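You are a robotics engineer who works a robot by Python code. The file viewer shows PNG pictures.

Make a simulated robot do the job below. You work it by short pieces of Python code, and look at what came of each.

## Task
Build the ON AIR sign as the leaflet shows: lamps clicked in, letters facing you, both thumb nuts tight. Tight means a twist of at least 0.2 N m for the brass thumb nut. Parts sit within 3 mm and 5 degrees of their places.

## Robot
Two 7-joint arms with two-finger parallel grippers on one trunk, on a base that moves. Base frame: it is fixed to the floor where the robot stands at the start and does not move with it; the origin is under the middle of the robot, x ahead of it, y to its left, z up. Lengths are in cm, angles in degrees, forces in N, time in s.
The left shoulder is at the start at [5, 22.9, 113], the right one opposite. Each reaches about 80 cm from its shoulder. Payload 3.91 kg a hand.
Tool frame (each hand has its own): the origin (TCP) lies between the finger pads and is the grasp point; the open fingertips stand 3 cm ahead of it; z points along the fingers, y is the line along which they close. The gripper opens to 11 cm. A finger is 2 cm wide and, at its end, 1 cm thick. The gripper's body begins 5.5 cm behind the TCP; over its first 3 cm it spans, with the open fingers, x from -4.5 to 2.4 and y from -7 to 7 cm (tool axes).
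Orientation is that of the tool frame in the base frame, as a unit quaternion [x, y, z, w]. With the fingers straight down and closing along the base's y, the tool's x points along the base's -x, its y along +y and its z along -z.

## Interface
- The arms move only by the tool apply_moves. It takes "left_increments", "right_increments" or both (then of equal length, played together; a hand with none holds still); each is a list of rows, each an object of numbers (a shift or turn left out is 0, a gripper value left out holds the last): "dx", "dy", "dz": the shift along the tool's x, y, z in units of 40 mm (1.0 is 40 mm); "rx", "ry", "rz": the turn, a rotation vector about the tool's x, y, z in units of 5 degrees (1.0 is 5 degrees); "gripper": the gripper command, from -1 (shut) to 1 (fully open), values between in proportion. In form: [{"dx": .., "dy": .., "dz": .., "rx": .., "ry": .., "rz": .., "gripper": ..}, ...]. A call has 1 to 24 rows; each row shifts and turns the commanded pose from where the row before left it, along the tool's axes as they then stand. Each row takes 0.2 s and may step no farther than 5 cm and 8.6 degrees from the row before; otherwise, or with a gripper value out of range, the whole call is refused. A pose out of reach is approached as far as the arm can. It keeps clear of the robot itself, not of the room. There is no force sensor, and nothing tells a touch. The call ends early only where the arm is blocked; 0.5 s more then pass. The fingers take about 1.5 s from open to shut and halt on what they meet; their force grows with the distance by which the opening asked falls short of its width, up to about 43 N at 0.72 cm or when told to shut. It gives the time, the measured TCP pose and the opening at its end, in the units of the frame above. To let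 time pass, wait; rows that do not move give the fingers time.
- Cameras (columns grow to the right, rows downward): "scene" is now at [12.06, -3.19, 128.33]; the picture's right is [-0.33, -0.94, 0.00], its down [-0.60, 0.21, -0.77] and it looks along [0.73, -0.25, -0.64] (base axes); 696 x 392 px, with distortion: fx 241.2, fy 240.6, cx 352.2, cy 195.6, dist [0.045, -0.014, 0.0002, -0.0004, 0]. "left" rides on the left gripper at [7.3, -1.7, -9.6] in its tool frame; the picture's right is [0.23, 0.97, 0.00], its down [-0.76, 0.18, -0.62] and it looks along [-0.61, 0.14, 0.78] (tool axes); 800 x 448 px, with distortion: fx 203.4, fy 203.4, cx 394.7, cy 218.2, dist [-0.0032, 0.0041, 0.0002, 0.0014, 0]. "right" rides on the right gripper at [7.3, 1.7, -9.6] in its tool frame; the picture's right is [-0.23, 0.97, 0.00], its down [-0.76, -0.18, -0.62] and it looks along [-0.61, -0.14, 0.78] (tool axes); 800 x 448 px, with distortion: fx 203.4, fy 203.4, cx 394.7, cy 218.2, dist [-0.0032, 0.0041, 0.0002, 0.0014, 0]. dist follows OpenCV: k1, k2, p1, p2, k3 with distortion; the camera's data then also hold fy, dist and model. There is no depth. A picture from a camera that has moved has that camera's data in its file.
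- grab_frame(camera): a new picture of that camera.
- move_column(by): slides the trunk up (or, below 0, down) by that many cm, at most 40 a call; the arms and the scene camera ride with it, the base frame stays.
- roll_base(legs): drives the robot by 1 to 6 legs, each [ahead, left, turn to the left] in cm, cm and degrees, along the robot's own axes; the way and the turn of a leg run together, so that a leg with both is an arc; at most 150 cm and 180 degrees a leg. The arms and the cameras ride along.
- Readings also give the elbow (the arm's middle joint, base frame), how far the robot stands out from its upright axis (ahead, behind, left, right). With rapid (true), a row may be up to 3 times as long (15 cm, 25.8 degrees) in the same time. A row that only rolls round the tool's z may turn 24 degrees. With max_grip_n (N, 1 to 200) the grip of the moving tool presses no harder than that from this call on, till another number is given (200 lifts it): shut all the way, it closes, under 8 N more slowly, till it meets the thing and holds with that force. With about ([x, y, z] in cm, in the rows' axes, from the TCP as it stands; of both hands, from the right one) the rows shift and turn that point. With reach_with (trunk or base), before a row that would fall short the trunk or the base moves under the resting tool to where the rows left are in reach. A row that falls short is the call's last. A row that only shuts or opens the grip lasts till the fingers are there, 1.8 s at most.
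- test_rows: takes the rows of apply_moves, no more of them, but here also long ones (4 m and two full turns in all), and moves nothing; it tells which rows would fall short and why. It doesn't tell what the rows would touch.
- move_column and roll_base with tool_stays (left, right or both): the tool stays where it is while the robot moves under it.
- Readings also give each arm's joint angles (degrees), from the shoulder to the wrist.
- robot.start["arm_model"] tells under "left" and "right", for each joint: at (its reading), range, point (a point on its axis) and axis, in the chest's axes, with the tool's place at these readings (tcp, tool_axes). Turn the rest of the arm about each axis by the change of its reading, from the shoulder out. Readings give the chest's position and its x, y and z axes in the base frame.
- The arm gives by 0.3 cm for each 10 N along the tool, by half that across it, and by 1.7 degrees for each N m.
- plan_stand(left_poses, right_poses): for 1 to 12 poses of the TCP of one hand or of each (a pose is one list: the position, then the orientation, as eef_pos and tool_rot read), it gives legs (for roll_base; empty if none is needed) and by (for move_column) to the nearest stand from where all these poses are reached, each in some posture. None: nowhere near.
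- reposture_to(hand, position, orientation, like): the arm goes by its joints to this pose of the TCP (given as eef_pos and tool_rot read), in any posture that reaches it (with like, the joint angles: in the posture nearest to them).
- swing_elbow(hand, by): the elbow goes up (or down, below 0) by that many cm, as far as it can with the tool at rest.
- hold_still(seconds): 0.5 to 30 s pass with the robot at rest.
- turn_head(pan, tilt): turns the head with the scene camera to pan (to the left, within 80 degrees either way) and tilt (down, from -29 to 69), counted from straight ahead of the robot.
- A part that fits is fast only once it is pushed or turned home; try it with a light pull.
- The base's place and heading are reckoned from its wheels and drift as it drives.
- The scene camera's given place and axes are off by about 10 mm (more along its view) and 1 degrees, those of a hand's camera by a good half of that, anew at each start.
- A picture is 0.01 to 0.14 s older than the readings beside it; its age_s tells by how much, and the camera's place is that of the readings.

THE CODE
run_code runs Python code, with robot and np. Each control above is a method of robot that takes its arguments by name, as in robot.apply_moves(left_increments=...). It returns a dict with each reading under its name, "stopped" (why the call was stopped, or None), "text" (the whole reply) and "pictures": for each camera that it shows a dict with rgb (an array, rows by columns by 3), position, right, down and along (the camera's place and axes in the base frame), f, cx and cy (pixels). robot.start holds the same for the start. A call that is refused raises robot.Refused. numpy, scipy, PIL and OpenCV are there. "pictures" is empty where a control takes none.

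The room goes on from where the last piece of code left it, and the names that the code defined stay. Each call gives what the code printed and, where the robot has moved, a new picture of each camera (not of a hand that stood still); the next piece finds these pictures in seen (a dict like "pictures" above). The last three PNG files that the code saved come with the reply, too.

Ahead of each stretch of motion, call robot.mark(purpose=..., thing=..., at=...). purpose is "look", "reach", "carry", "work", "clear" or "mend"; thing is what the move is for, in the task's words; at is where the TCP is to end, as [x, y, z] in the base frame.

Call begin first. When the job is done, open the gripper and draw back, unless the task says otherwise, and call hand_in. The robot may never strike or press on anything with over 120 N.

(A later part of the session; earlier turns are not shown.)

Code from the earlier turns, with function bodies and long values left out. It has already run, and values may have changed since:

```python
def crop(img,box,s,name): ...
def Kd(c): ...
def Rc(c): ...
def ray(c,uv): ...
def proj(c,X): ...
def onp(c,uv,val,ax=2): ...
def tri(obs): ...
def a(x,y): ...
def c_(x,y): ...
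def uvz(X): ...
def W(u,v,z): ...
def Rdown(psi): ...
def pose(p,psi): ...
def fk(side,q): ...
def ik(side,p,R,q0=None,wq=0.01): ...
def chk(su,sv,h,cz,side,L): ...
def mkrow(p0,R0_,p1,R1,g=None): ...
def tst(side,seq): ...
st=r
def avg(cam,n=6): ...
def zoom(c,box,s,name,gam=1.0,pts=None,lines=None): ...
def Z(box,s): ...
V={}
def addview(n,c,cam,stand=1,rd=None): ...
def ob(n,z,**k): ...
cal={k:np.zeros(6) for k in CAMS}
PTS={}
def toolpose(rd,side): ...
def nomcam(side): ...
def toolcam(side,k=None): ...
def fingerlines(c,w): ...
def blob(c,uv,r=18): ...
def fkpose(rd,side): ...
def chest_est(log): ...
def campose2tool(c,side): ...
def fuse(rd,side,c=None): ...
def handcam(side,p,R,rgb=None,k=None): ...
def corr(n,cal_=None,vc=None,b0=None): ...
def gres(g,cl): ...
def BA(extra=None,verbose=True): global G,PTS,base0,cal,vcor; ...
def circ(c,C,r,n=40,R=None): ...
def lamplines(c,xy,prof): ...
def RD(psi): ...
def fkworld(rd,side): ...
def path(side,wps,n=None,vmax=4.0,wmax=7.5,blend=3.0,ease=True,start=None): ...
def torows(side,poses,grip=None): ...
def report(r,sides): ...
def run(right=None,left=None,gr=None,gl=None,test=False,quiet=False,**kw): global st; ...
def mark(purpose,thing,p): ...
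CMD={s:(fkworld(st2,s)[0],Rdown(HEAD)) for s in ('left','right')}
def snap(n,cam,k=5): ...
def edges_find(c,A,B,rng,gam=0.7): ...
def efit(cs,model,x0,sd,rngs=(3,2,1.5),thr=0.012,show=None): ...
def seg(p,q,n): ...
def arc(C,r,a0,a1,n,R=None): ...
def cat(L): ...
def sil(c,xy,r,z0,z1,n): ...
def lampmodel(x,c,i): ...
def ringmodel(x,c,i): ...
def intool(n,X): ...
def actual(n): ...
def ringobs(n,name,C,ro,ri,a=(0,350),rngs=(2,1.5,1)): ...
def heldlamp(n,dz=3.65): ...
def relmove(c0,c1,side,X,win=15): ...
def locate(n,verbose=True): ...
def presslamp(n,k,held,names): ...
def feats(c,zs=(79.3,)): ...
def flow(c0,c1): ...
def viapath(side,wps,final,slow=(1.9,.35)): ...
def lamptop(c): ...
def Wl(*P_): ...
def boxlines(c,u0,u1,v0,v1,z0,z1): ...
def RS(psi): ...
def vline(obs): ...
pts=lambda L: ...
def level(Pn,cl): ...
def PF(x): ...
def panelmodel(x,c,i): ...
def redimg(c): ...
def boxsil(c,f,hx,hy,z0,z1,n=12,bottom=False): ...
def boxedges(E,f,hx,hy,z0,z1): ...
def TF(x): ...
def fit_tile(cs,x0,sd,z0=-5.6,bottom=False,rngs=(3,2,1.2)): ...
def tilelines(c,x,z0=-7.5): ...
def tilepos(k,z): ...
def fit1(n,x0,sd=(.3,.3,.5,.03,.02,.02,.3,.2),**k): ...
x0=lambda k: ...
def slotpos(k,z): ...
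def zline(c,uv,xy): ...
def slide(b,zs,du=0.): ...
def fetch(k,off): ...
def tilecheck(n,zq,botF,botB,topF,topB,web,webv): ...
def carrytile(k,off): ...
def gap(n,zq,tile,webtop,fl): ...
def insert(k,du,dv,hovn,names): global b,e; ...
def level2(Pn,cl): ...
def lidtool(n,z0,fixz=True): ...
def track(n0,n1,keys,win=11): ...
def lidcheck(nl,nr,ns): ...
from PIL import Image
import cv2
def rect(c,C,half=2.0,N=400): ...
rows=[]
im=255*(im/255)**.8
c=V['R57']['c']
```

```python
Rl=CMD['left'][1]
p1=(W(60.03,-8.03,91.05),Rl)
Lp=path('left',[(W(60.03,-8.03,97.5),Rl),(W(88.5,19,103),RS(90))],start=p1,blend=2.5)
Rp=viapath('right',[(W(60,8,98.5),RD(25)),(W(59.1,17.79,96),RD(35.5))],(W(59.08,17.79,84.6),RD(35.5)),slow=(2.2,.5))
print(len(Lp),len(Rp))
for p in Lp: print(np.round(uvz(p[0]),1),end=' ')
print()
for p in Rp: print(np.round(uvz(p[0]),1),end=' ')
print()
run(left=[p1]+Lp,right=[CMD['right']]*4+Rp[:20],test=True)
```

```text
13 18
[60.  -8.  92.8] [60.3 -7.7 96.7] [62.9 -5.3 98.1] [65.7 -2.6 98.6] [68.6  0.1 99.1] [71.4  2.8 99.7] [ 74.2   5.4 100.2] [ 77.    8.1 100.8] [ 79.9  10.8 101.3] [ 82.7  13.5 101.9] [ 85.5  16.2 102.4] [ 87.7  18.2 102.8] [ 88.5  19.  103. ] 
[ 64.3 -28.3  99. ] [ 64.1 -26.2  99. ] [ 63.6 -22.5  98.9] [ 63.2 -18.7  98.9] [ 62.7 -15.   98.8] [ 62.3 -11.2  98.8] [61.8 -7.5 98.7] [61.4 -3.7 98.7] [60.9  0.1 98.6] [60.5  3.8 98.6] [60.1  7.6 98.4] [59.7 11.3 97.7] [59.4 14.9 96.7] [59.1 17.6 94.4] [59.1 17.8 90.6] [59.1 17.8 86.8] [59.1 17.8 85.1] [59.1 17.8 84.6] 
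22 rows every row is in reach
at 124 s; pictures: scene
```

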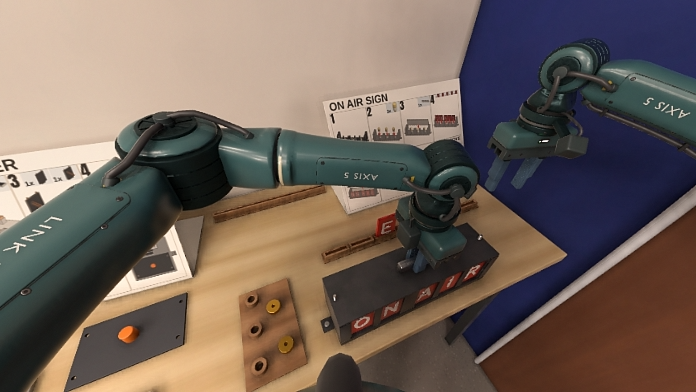

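```python
mark('clear','lid',W(88.5,19,103))
run(left=[p1,p1]+Lp,gl=[None]+[3.4]*(len(Lp)+1))
if not st['stopped']:
    Rp=viapath('right',[(W(60,8,96.5),RD(27)),(W(59.08,17.79,94),RD(35.5))],(W(59.08,17.79,84.6),RD(35.5)),slow=(2.2,.5))
    mark('reach','brass thumb nut',W(59.1,17.8,81.7))
    run(right=Rp,gr=3.8)
    snap('R58','right',4); snap('S17','scene',3)
    c=corr('R58')
    zoom(c,(280,90,560,290),5,'a.png',.8,lines=[circ(c,PTS['nutN'],1.29),circ(c,PTS['nutN'],.31)])
```

```text
t 127.4 stopped: None
left cmd [ 88.5  19.  103. ] read-cmd [ 0.06  0.15 -0.11] fk-cmd [0.08 0.08 0.09] rot [-0.16 -0.02 -0.  ] [-0.21  0.02 -0.16] w 3.45 
   q [99.2, 36.9, -88.0, 77.9, -84.2, 98.7, -28.3] elbow [ 72.76  44.09 117.19] chest [33.47, 9.95, 112.94]
t 131.3 stopped: None
right cmd [59.08 17.79 84.6 ] read-cmd [-0.04  0.12 -0.08] fk-cmd [ 0.02  0.09 -0.13] rot [ 0.15 -0.06 -0.21] [ 0.14  0.07 -0.21] w 3.78 
   q [79.4, -5.0, -99.8, 103.2, -102.3, 83.8, -125.5] elbow [ 57.07 -11.82 107.24] chest [33.37, 10.01, 113.08]
at 131 s; pictures: scene, right, left, a.png
```

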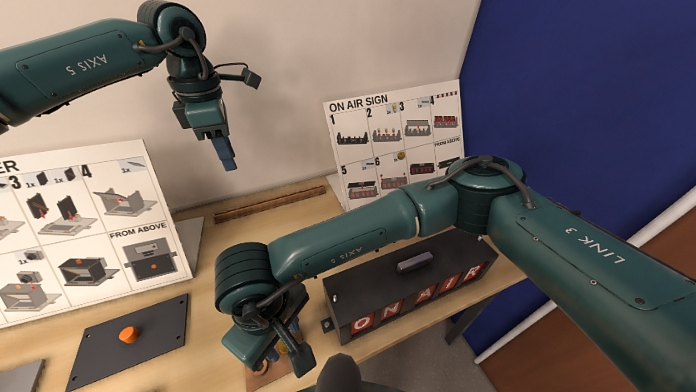

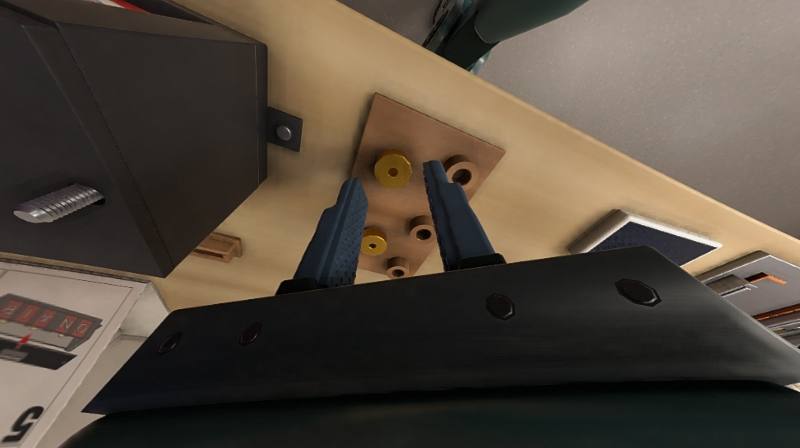

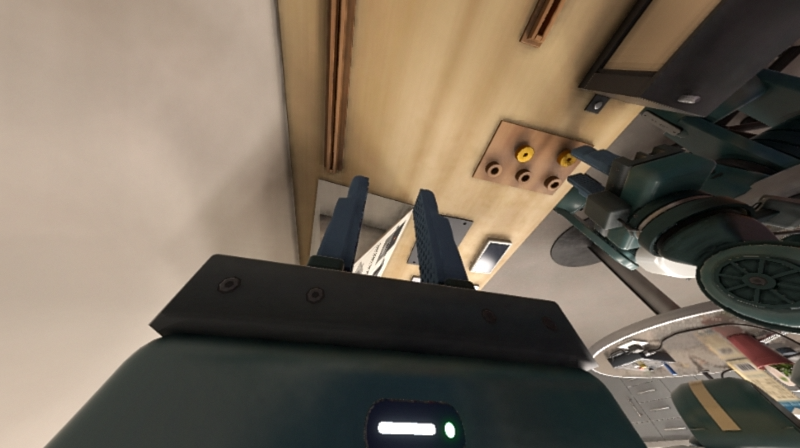

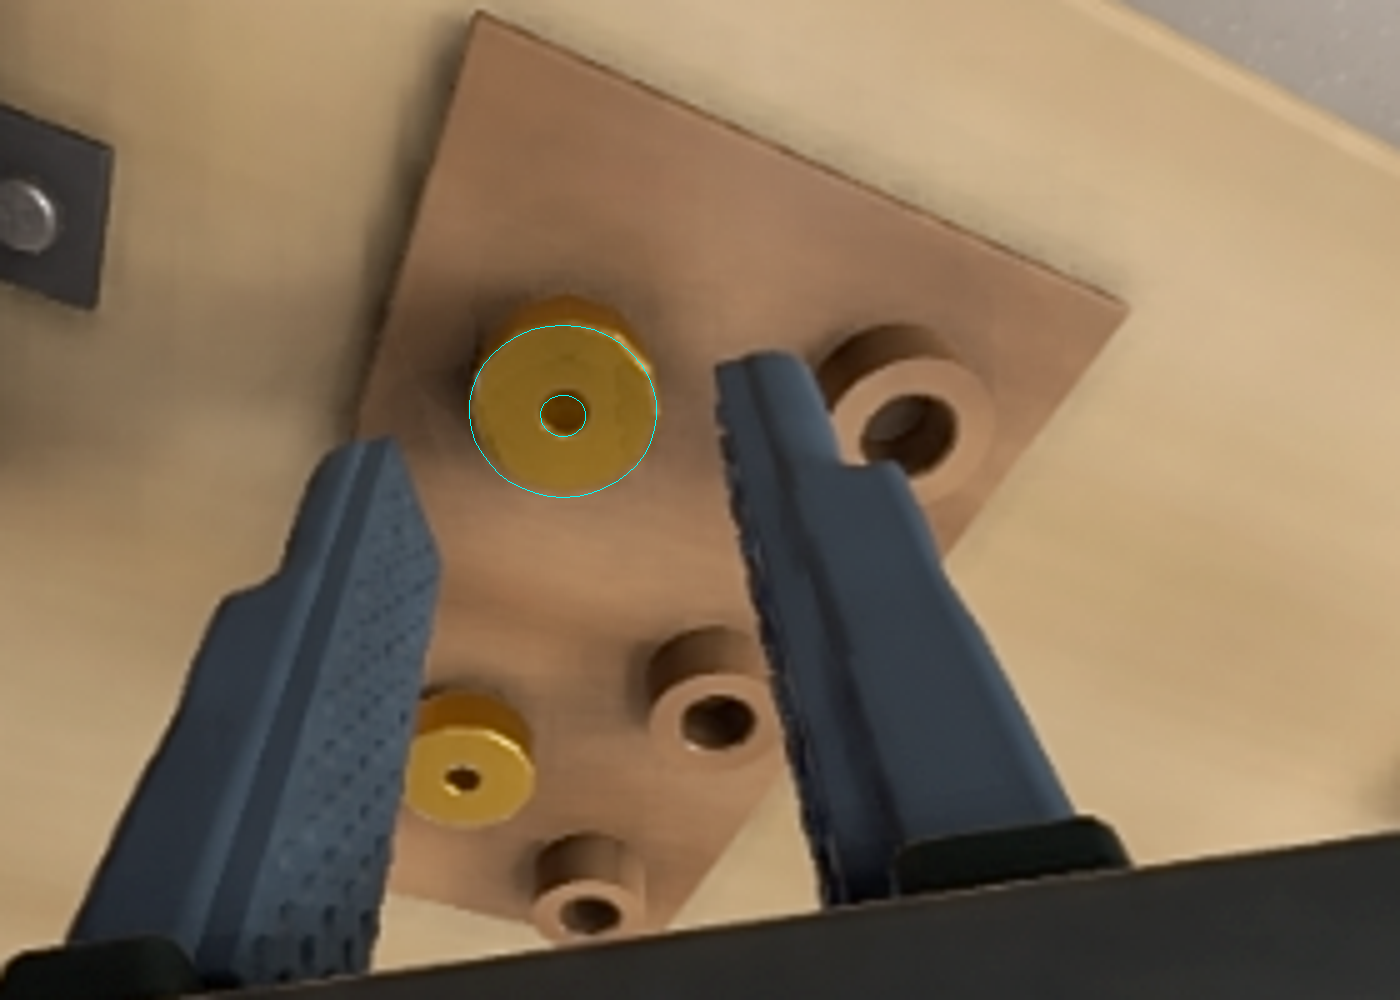

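```python
c=corr('R58')
sl=[circ(c,W(59.99,7.99,z),.3) for z in (87.4,88.58)]
zoom(c,(0,160,130,245),11,'a.png',.8,lines=sl)
zoom(c,(0,160,130,245),11,'b.png',.8)
print(uvz(c['position']))
print(ringobs('R58','nutN',PTS['nutN'],1.27,.33,a=(-90,120)))
print({k:np.round(uvz(PTS[k]),2).tolist() for k in PTS})
```

```text
[53.27 15.53 92.82]
(array([59.16, 17.79, 79.92]), array([1.28, 0.33]), 0.13)
{'holeL': [85.82, 29.69, 78.43], 'holeR': [85.95, -2.12, 78.44], 'leafBL': [84.62, -4.14, 78.54], 'lidBL': [90.06, 30.58, 78.43], 'lidBR': [90.3, -2.96, 78.43], 'lidFL': [81.39, 30.42, 78.43], 'lidFR': [81.62, -3.05, 78.42], 'matBR': [72.34, 15.28, 78.37], 'matFL': [55.39, 25.02, 78.35], 'matFR': [55.5, 15.1, 78.34], 'nutF': [66.68, 18.76, 79.92], 'nutN': [59.23, 17.79, 79.92], 'panelTL': [97.14, 28.69, 86.0], 'panelTR': [97.16, -1.05, 85.99], 'screwL': [59.95, 10.1, 78.41], 'sockL': [60.22, 1.6, 80.64], 'sockM': [60.28, -7.89, 80.66], 'sockR': [60.33, -17.36, 80.66], 'studL': [59.99, 7.99, 88.58], 'studR': [60.12, -23.7, 88.63], 'tableC': [52.96, -48.15, 77.64], 'tpBR': [77.32, 34.71, 78.54], 'wLOB': [64.29, 8.88, 86.95], 'wROB': [64.55, -24.58, 86.91], 'wROF': [55.79, -24.62, 86.95], 'wLOF': [55.6, 8.82, 86.94], 'P1BL': [57.14, 2.36, 86.99], 'P1BR': [57.16, 0.88, 86.96], 'P1FL': [55.86, 2.37, 86.94], 'P1FR': [55.88, 0.89, 86.93], 'P2BL': [57.18, -3.44, 86.97], 'P2BR': [57.18, -6.59, 86.94], 'P2FL': [55.93, -3.36, 86.82], 'P2FR': [55.94, -6.58, 86.93], 'P3BL': [57.2, -10.93, 86.97], 'P3BR': [57.23, -12.37, 86.94], 'P3FL': [55.95, -10.88, 86.9], 'P3FR': [55.97, -12.37, 86.9], 'P4BL': [57.23, -16.67, 86.96], 'P4BR': [57.26, -18.15, 86.93], 'P4FL': [55.99, -16.67, 86.92], 'P4FR': [56.0, -18.15, 86.95], 'fLa': [55.85, 6.63, 87.03], 'fLb': [57.12, 6.66, 87.01], 'gLa': [63.04, 6.62, 86.88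], 'gLb': [64.06, 6.65, 86.93], 'hBL': [86.4, 17.19, 80.65], 'hBR': [86.57, 10.55, 80.69], 'hFL': [85.37, 17.21, 80.64], 'hFR': [85.46, 10.51, 80.65]}
at 131 s; pictures: a.png, b.png
```

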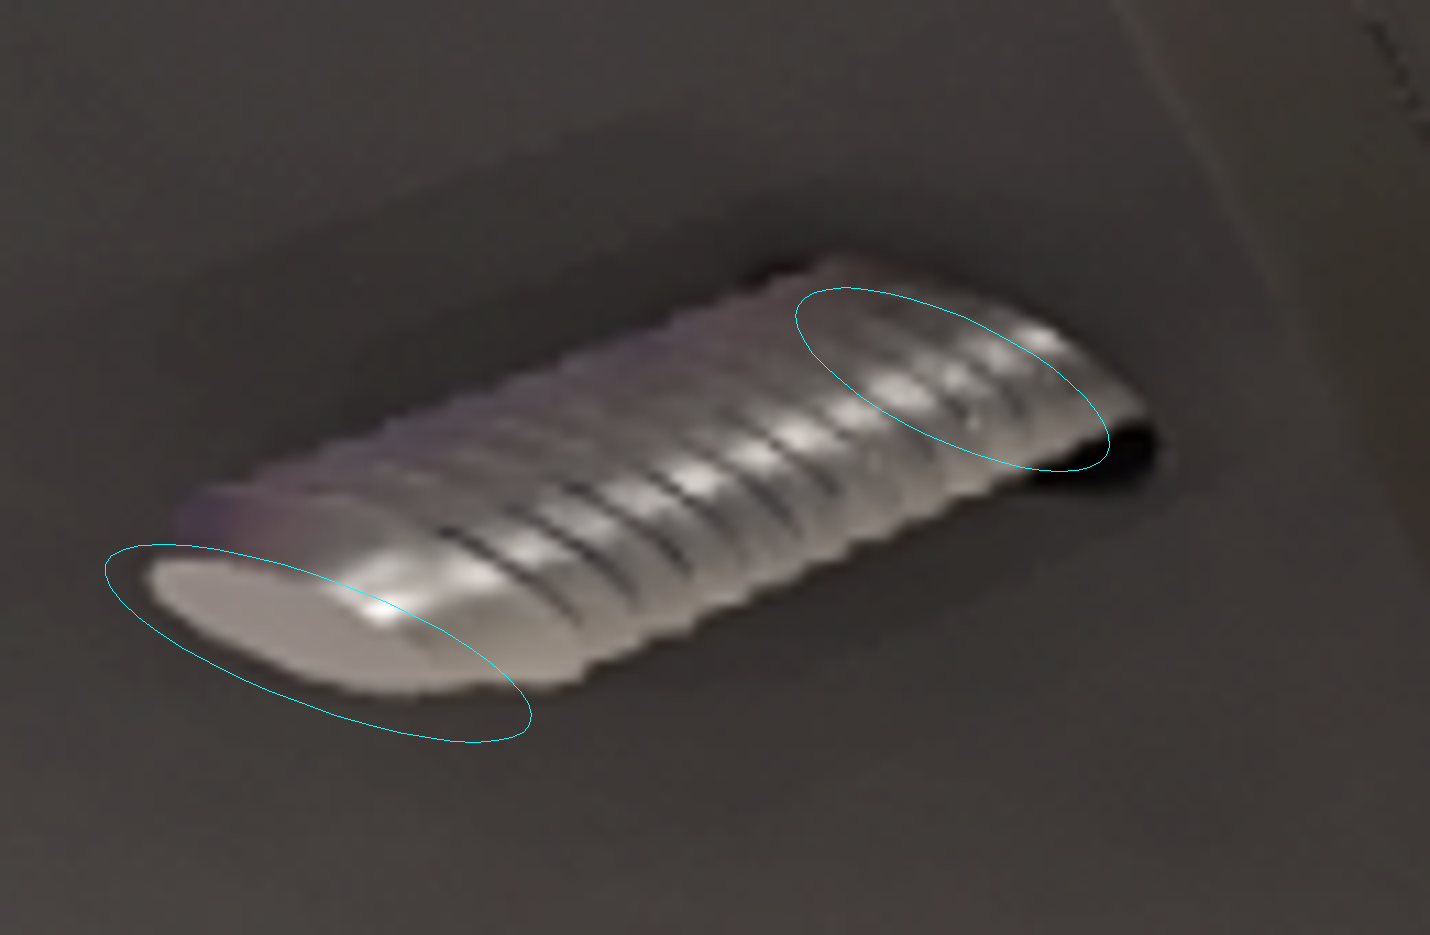

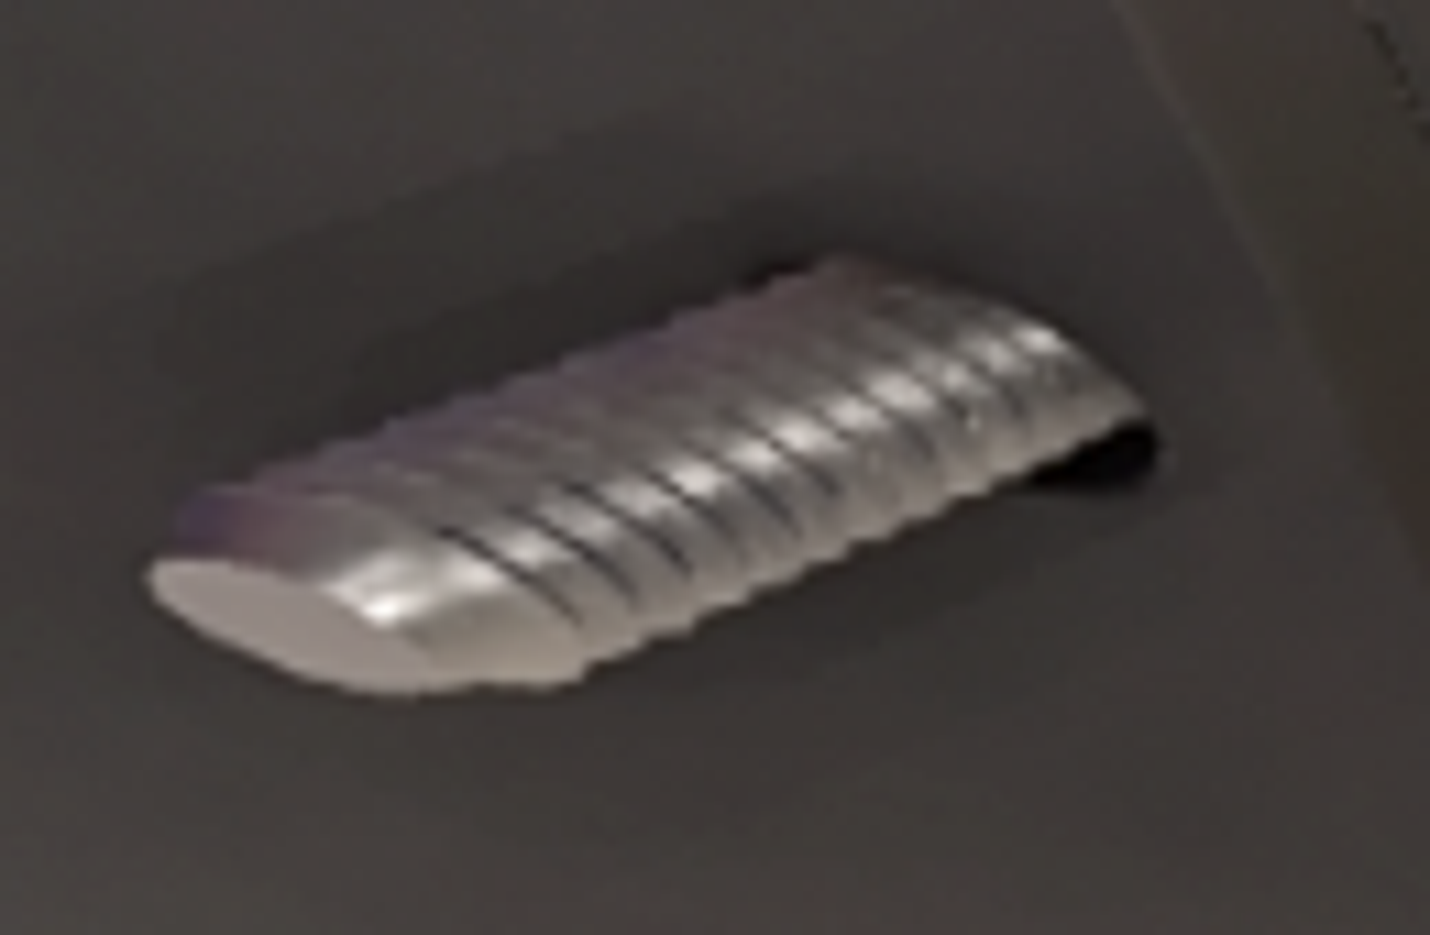

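```python
Z_=Z((280,90,560,290),5)
Z2=Z((0,160,130,245),11)
ob('R58',Z2,studL=(290,625))
print(ringobs('R58','nutF',PTS['nutF'],1.27,.33,a=(-180,20)))
c=corr('R58')
X=onp(c,V['R58']['obs']['nutN'],79.92); X=np.ravel(X)
print('raw nut in tool',intool('R58',X), 'nut - tp',uvz(X-V['R58']['tp'][0]), 'nut-cmd',uvz(X-CMD['right'][0]))
ks=['matFL','matFR','screwL','studL','nutN','nutF']
zoom(c,(230,70,520,290),5,'a.png',.8,pts=proj(c,np.array([PTS[k] for k in ks])))
print(toolcam('right')['position'],cal['right'])
```

```text
(array([66.62, 18.76, 79.92]), array([1.3 , 0.29]), 0.11)
raw nut in tool [-0.01 -0.06  4.66] nut - tp [ 0.04 -0.04 -4.66] nut-cmd [ 0.07  0.   -4.68]
[ 6.09  1.53 -8.24] [ 0.11  0.11  1.82 -0.29 -0.08  0.08]
at 131 s; pictures: a.png
```

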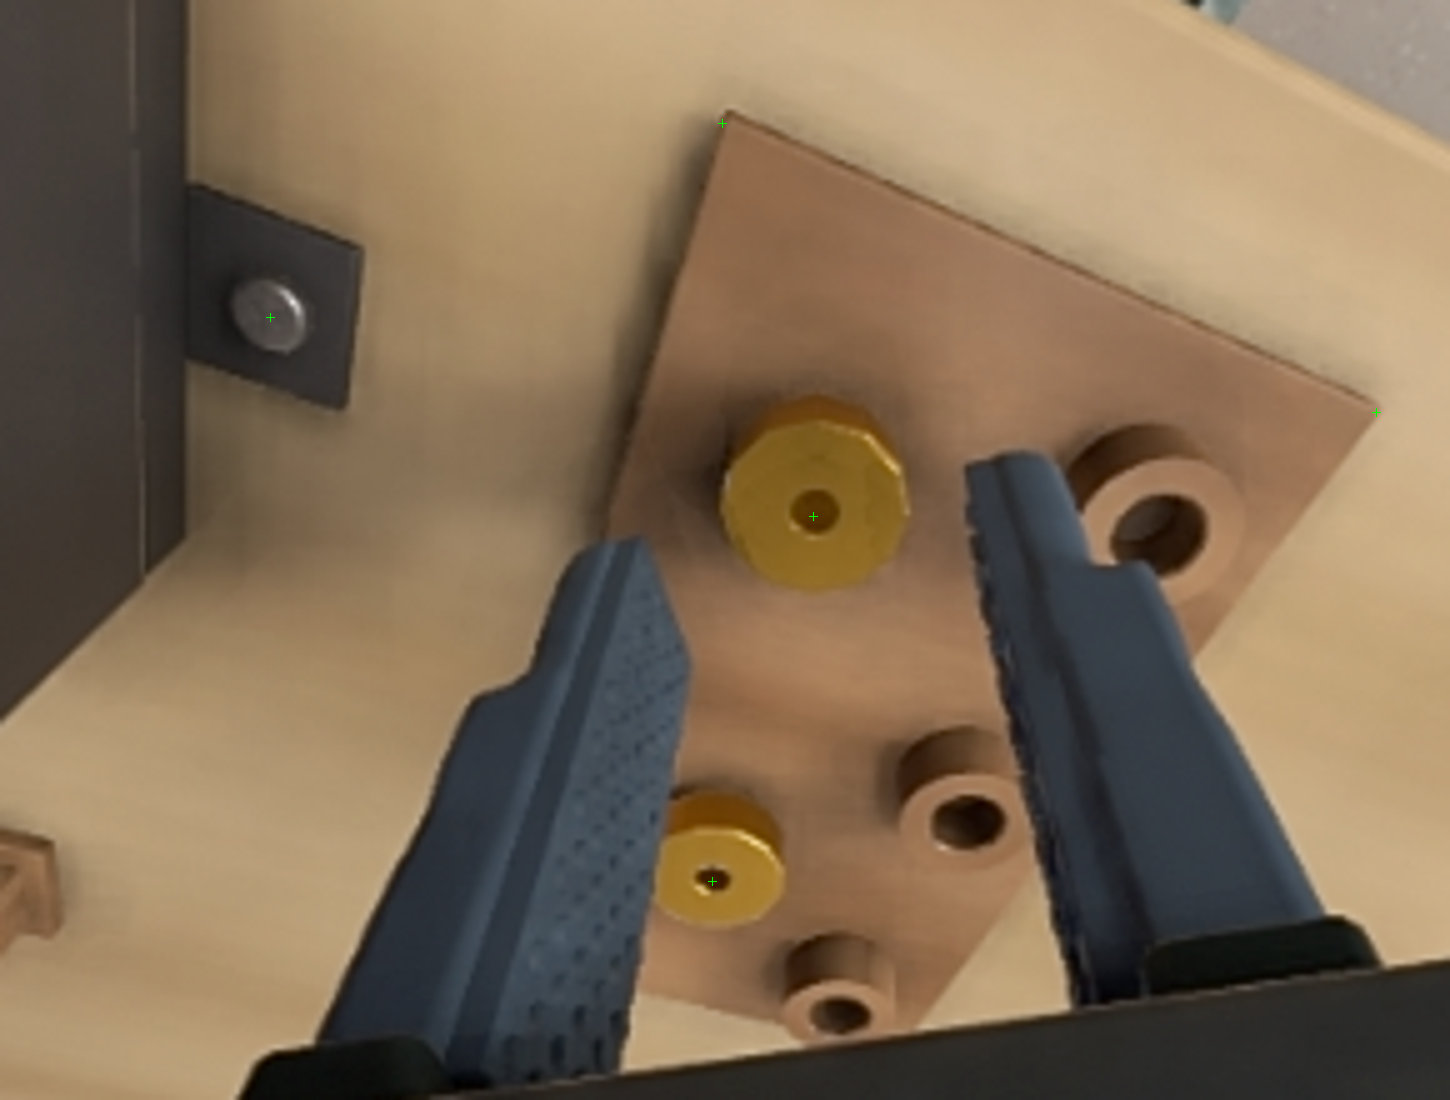

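```python
Rn=RD(35.7)
pg=(W(59.11,17.76,81.68),Rn)
ps=[(W(59.11,17.76,83.3),Rn),(W(59.11,17.76,82.1),Rn),pg,pg]
run(right=ps,gr=[3.8,3.6,3.4,0],max_grip_n=20)
snap('R59','right',4)
c=corr('R59')
print(ringobs('R59','nutNg',PTS['nutN'],1.27,.33,a=(-90,120)))
X=np.ravel(onp(c,V['R59']['obs']['nutNg'],79.92)); print(intool('R59',X),uvz(V['R59']['tp'][0]))
zoom(c,(300,130,500,290),7,'a.png',.8,lines=[circ(c,X,1.29),circ(c,X,.31)],pts=proj(c,np.array([PTS[k] for k in ks])))
```

```text
t 132.8 stopped: None
right cmd [59.11 17.76 81.68] read-cmd [ 0.2   0.17 -0.08] fk-cmd [ 0.1   0.07 -0.17] rot [0.06 0.15 0.17] [0.04 0.23 0.09] w 2.48 
   q [76.9, -5.3, -103.1, 100.9, -105.0, 81.1, -126.9] elbow [ 57.07 -11.71 105.78] chest [33.38, 10.02, 113.08]
(array([59.25, 17.79, 79.92]), array([1.26, 0.33]), 0.1)
[0.11 0.   1.65] [59.35 17.86 81.57]
at 133 s; pictures: scene, right, a.png
```

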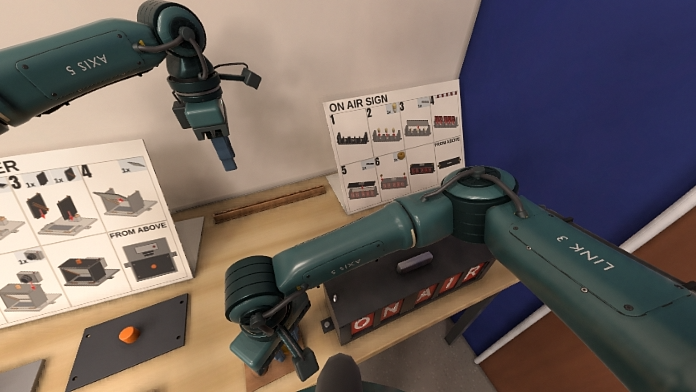

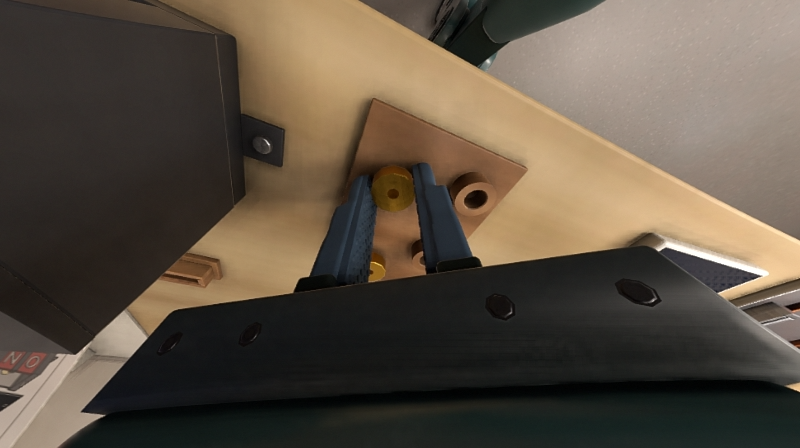

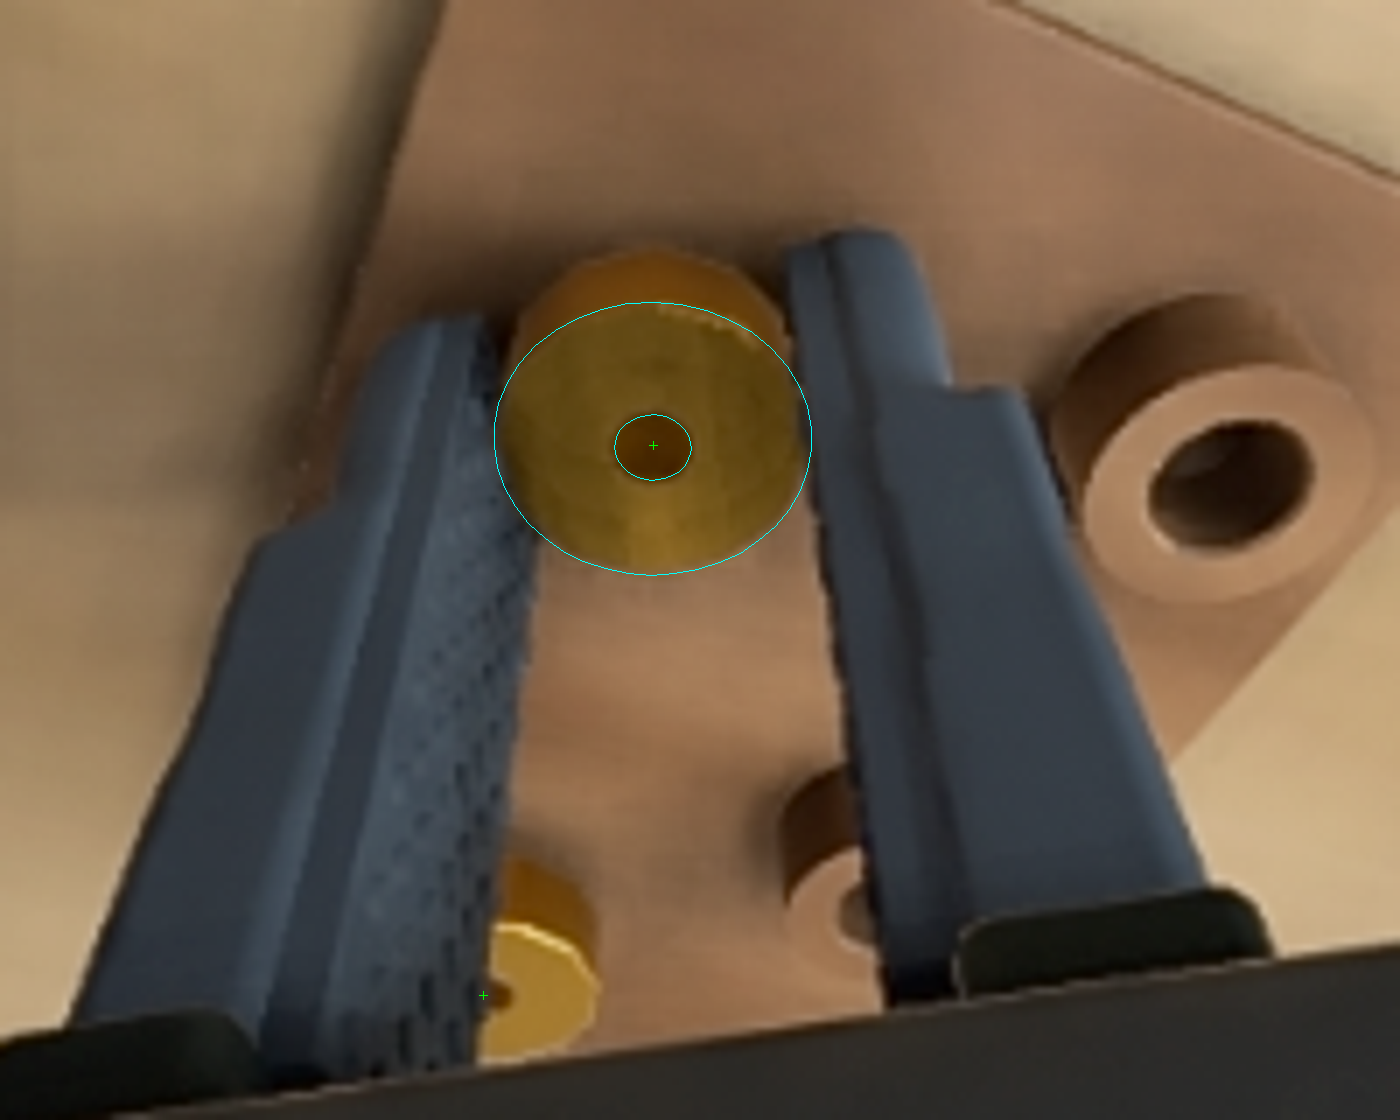

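```python
c=corr('R59')
R60=RD(62)
hv=(W(59.95,8.03,95.5),R60)
Rp=viapath('right',[(W(59.11,17.76,93),RD(44)),(W(59.6,12.5,97.6),RD(56))],hv,slow=(1.5,.4))
Rp=path('right',[(W(59.11,17.76,97.2),RD(46)),(W(59.95,8.03,98),R60),(W(59.95,8.03,96.2),R60)],blend=4.5,ease=False,vmax=3.4)
Rp=[(W(59.11,17.76,82.8),Rn)]+Rp+[hv]
for p in Rp: print(np.round(uvz(p[0]),1),end=' ')
run(right=Rp,test=True)
mark('carry','brass thumb nut',W(59.95,8.03,91.7))
run(right=Rp)
snap('R60','right',4); snap('S18','scene',3)
c=corr('R60')
ks=['matFL','matFR','matBR','screwL','studL','nutF']
zoom(c,(300,120,500,280),7,'a.png',.8,lines=[circ(c,W(59.99,7.99,z),.3) for z in (87.4,88.58)],pts=proj(c,np.array([PTS[k] for k in ks])))
```

```text
[59.1 17.8 82.8] [59.1 17.8 84.8] [59.1 17.8 88. ] [59.1 17.8 91.1] [59.1 17.6 94.3] [59.3 15.9 96.8] [59.5 12.9 97.6] [59.8  9.7 97.9] [60.   8.  96.2] [60.   8.  95.5] 10 rows every row is in reach
t 135.2 stopped: None
right cmd [59.95  8.03 95.5 ] read-cmd [ 0.26  0.22 -0.15] fk-cmd [ 0.08  0.11 -0.19] rot [ 0.05 -0.25  0.09] [ 0.07 -0.17  0.01] w 2.47 
   q [89.0, 13.2, -86.7, 115.9, -89.7, 93.1, -159.3] elbow [ 54.12 -21.44 112.87] chest [33.38, 10.02, 113.08]
at 135 s; pictures: scene, right, a.png
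```

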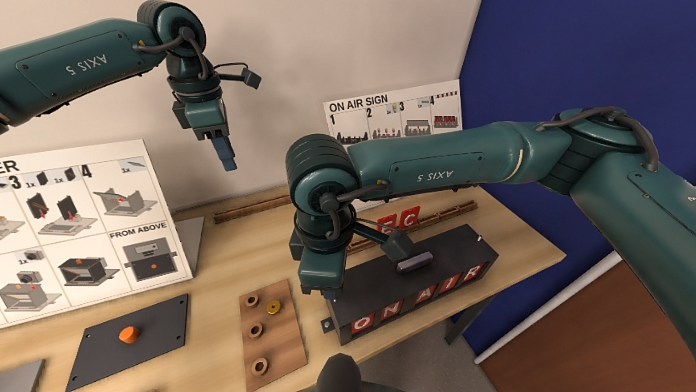

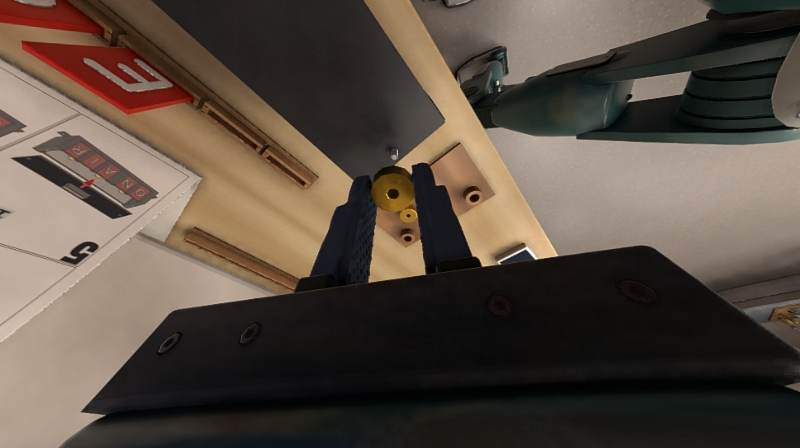

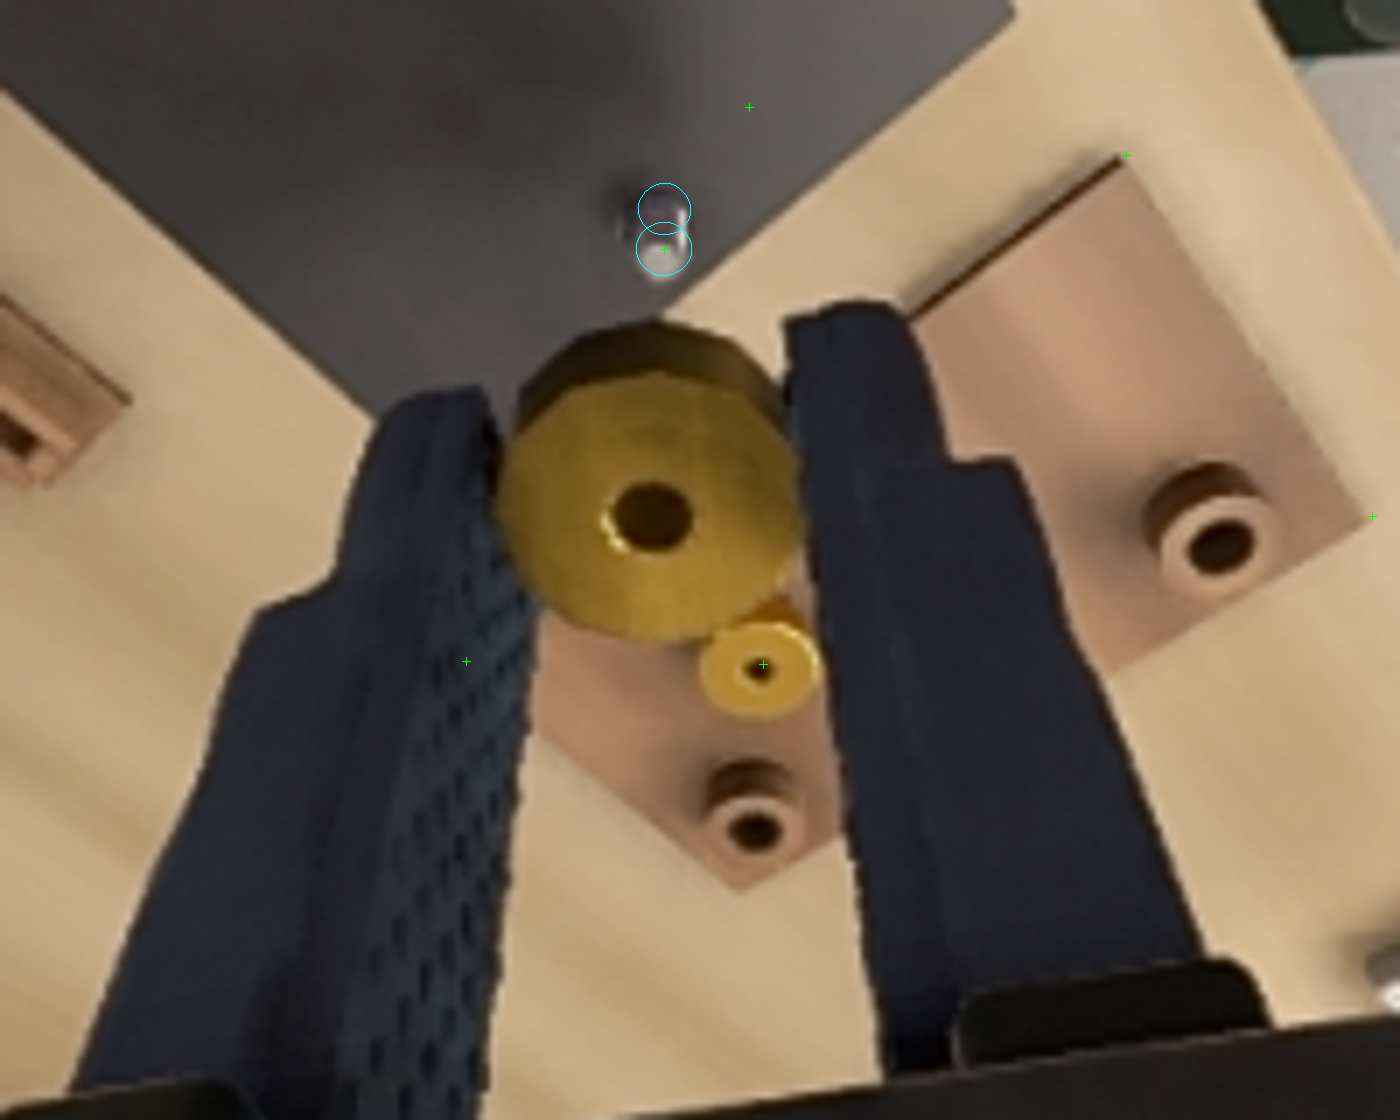

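```python
c=corr('R60')
zoom(c,(380,136,410,166),30,'a.png',.7)
tc=toolcam('right'); tc['rgb']=c['rgb']
def nutfit(n,x0=(.1,0,1.66,0.),h=1.57,show=None):
    """12-gon nut in the tool frame: x,y,z of top centre, facet angle"""
    tc=toolcam('right'); tc['rgb']=V[n]['c']['rgb']
    def model(x,c,i):
        R=1.30; S=[]
        vs=[np.array([x[0]+R*np.cos(np.radians(15+30*k+x[3])),x[1]+R*np.sin(np.radians(15+30*k+x[3])),x[2]]) for k in range(-6,7)]
        for k in (0,1,11): S.append(seg(vs[k]*.8+vs[k+1]*.2,vs[k]*.2+vs[k+1]*.8,5))
        for k in (4,5,6,7):
            d=np.array([0,0,x[4]]); S.append(seg(vs[k]*.8+vs[k+1]*.2+d,vs[k]*.2+vs[k+1]*.8+d,5))
            S.append(seg(vs[k]*.8+vs[k+1]*.2,vs[k]*.2+vs[k+1]*.8,5))
        S.append(arc([x[0],x[1],x[2]],x[5],0,340,18))
        return cat(S)
    x,inf=efit([tc],model,list(x0)+[h,.33],[.3,.3,.05,10,.1,.03],rngs=(2,1.5,1))
    if show:
        poly=lambda z:proj(tc,np.array([[x[0]+1.3*np.cos(np.radians(15+30*k+x[3])),x[1]+1.3*np.sin(np.radians(15+30*k+x[3])),z] for k in range(13)]))
        zoom(tc,(355,150,435,225),12,show,.7,lines=[poly(x[2]),poly(x[2]+x[4]),circ(tc,x[:3],x[5])])
    return x,inf['mad']
print(nutfit('R60',show='b.png')); print(nutfit('R59'))
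```

```text
(array([0.12, 0.  , 1.63, 0.44, 1.6 , 0.32]), 0.06)
(array([ 0.15,  0.02,  1.59, -1.24,  1.49,  0.33]), 0.14)
at 135 s; pictures: a.png, b.png
```

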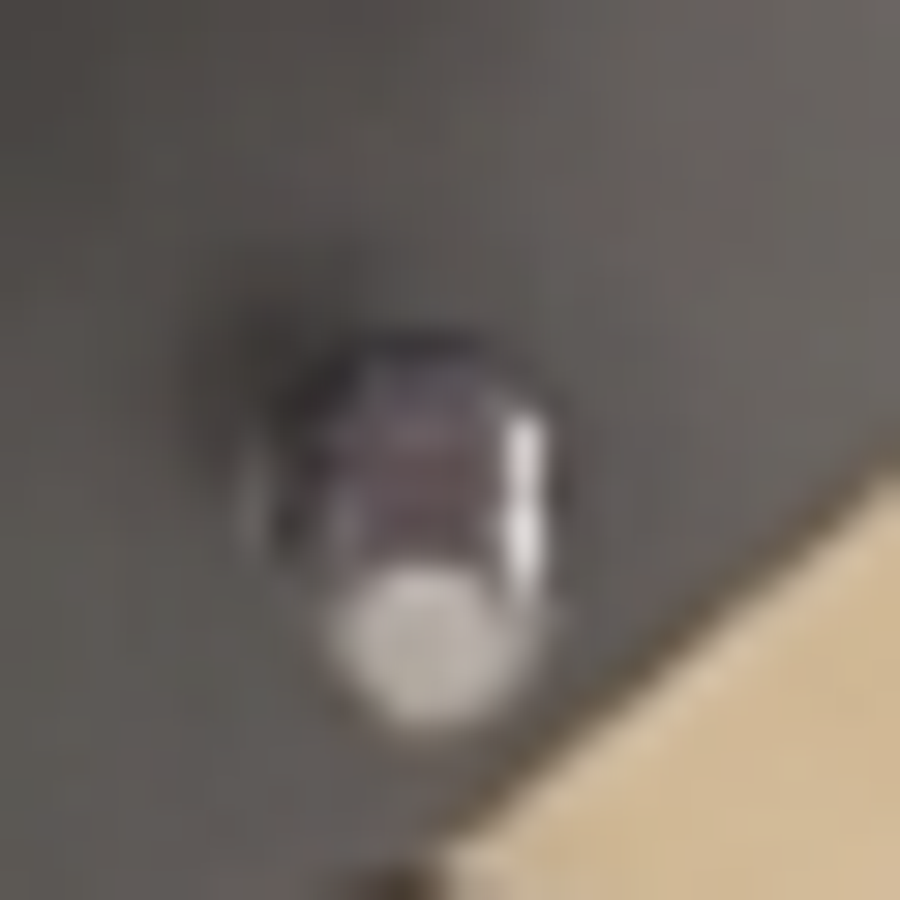

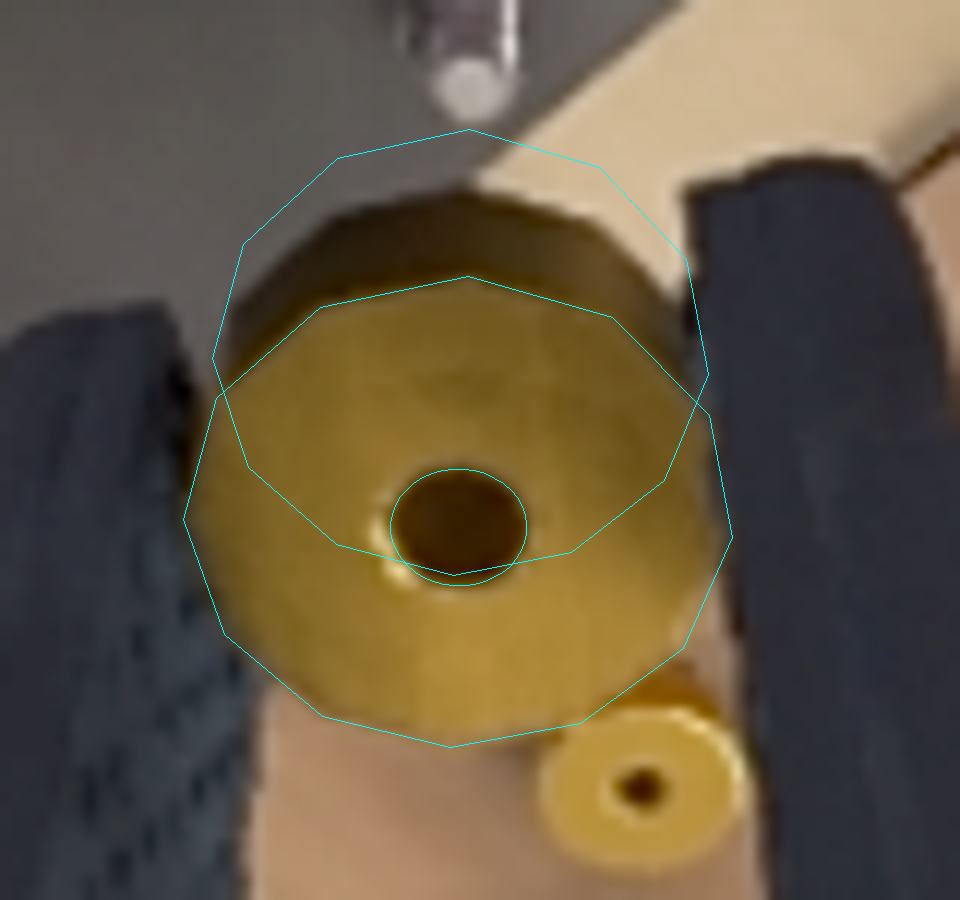

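```python
tiles=[]
for n,k in (('R20','nutF'),('R19','nutF'),('R58','nutF'),('R5','nutF'),('L10','nutF'),('L10','nutN'),('S16','nutF'),('S16','nutN')):
    c=corr(n); p=proj(c,PTS[k]-[0,0,.8])[0]; z=(PTS[k]-c['position'])@c['along']; r=int(max(14,2.4*c['f']/z*1.2))
    box=(int(p[0])-r,int(p[1])-r,int(p[0])+r,int(p[1])+r)
    d=uvz(PTS[k]-c['position']); print(n,k,'angle from vertical',round(np.degrees(np.arctan2(np.hypot(d[0],d[1]),-d[2]))))
    tiles.append(np.array(zoom(c,box,400/(2*r),None,.7).resize((400,400))))
Image.fromarray(np.vstack([np.hstack(tiles[:4]),np.hstack(tiles[4:])])).save('a.png')
```

```text
R20 nutF angle from vertical 58
R19 nutF angle from vertical 57
R58 nutF angle from vertical 47
R5 nutF angle from vertical 53
L10 nutF angle from vertical 65
L10 nutN angle from vertical 69
S16 nutF angle from vertical 28
S16 nutN angle from vertical 20
at 135 s; pictures: a.png
```

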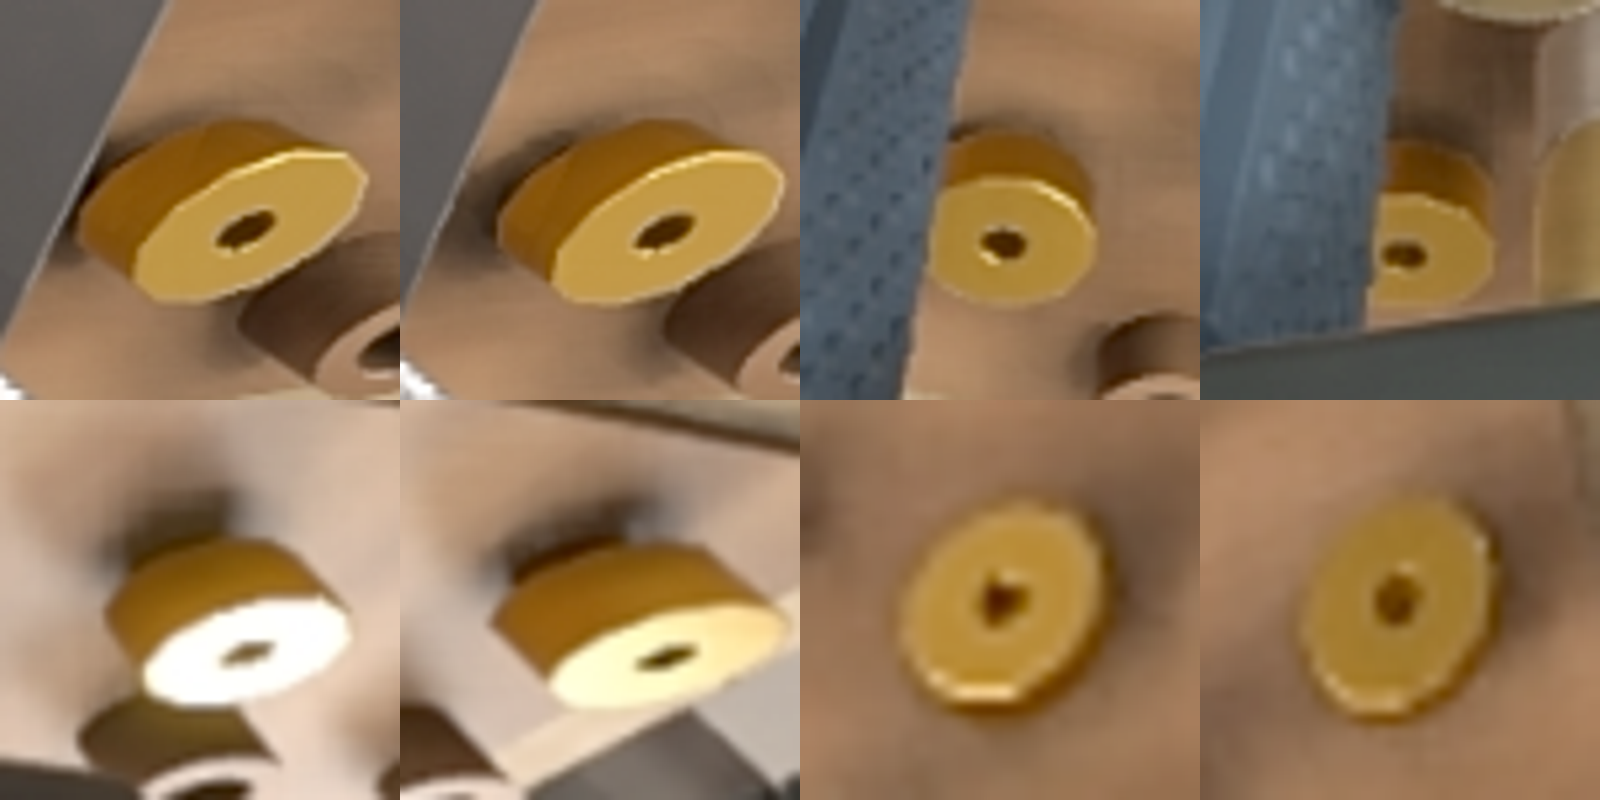

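```python
ob('R60',Z((380,136,410,166),30),studL=(428,646))
ob('R60',Z((300,120,500,280),7),matFL=(1366,519),matFR=(1120,159),nutF=(760,669))
locate('R60')
c=corr('R60')
Xs=np.ravel(onp(c,V['R60']['obs']['studL'],88.58))
NUT=np.array([.12,0,3.22])
pa,Ra=actual('R60')
print('stud',uvz(Xs),'in tool',intool('R60',Xs))
nb=pa+Ra.apply(NUT); print('nut bottom',uvz(nb),'stud-nut',uvz(Xs-nb),'act-cmd',uvz(pa-CMD['right'][0]),uvz((Ra*CMD['right'][1].inv()).as_rotvec(degrees=True)))
```

```text
R60 corr [-0.12 -0.06  0.01] [ 0.07  0.01 -0.01] res {'studL': [-0.1, -0.4], 'matFL': [0.2, 0.1], 'matFR': [0.1, 0.3], 'nutF': [-0.0, -0.0]}
stud [60.01  8.02 88.58] in tool [0.13 0.04 6.88]
nut bottom [60.03  8.   92.24] stud-nut [-0.03  0.02 -3.66] act-cmd [ 0.13  0.07 -0.04] [ 0.12 -0.17  0.09]
at 135 s; pictures: none, as the robot has not moved
```

```python
ob('R60',Z((300,120,500,280),7),lidFLs=(1016,12))
u0,v0=59.91,8.04
run(right=[(W(u0,v0,z),R60) for z in (94.3,92.9,92.25,92.02)])
snap('R61','right',4)
c=corr('R61')
PTS['lidFLs']=np.ravel(onp(corr('R60'),V['R60']['obs']['lidFLs'],87.38)); print(uvz(PTS['lidFLs']))
ks=['matFL','matFR','lidFLs','nutF','matBR']
zoom(c,(300,120,520,280),7,'a.png',.8,pts=proj(c,np.array([PTS[k] for k in ks])))
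```

```text
t 136.3 stopped: None
right cmd [59.91  8.04 92.02] read-cmd [0.11 0.16 0.02] fk-cmd [ 0.12  0.09 -0.1 ] rot [-0.02 -0.16 -0.02] [ 0.04 -0.03 -0.07] w 2.47 
   q [85.8, 13.3, -90.4, 115.7, -94.3, 90.5, -159.5] elbow [ 54.24 -21.28 111.07] chest [33.38, 10.01, 113.08]
[55.67  8.81 87.38]
at 136 s; pictures: scene, right, a.png
```

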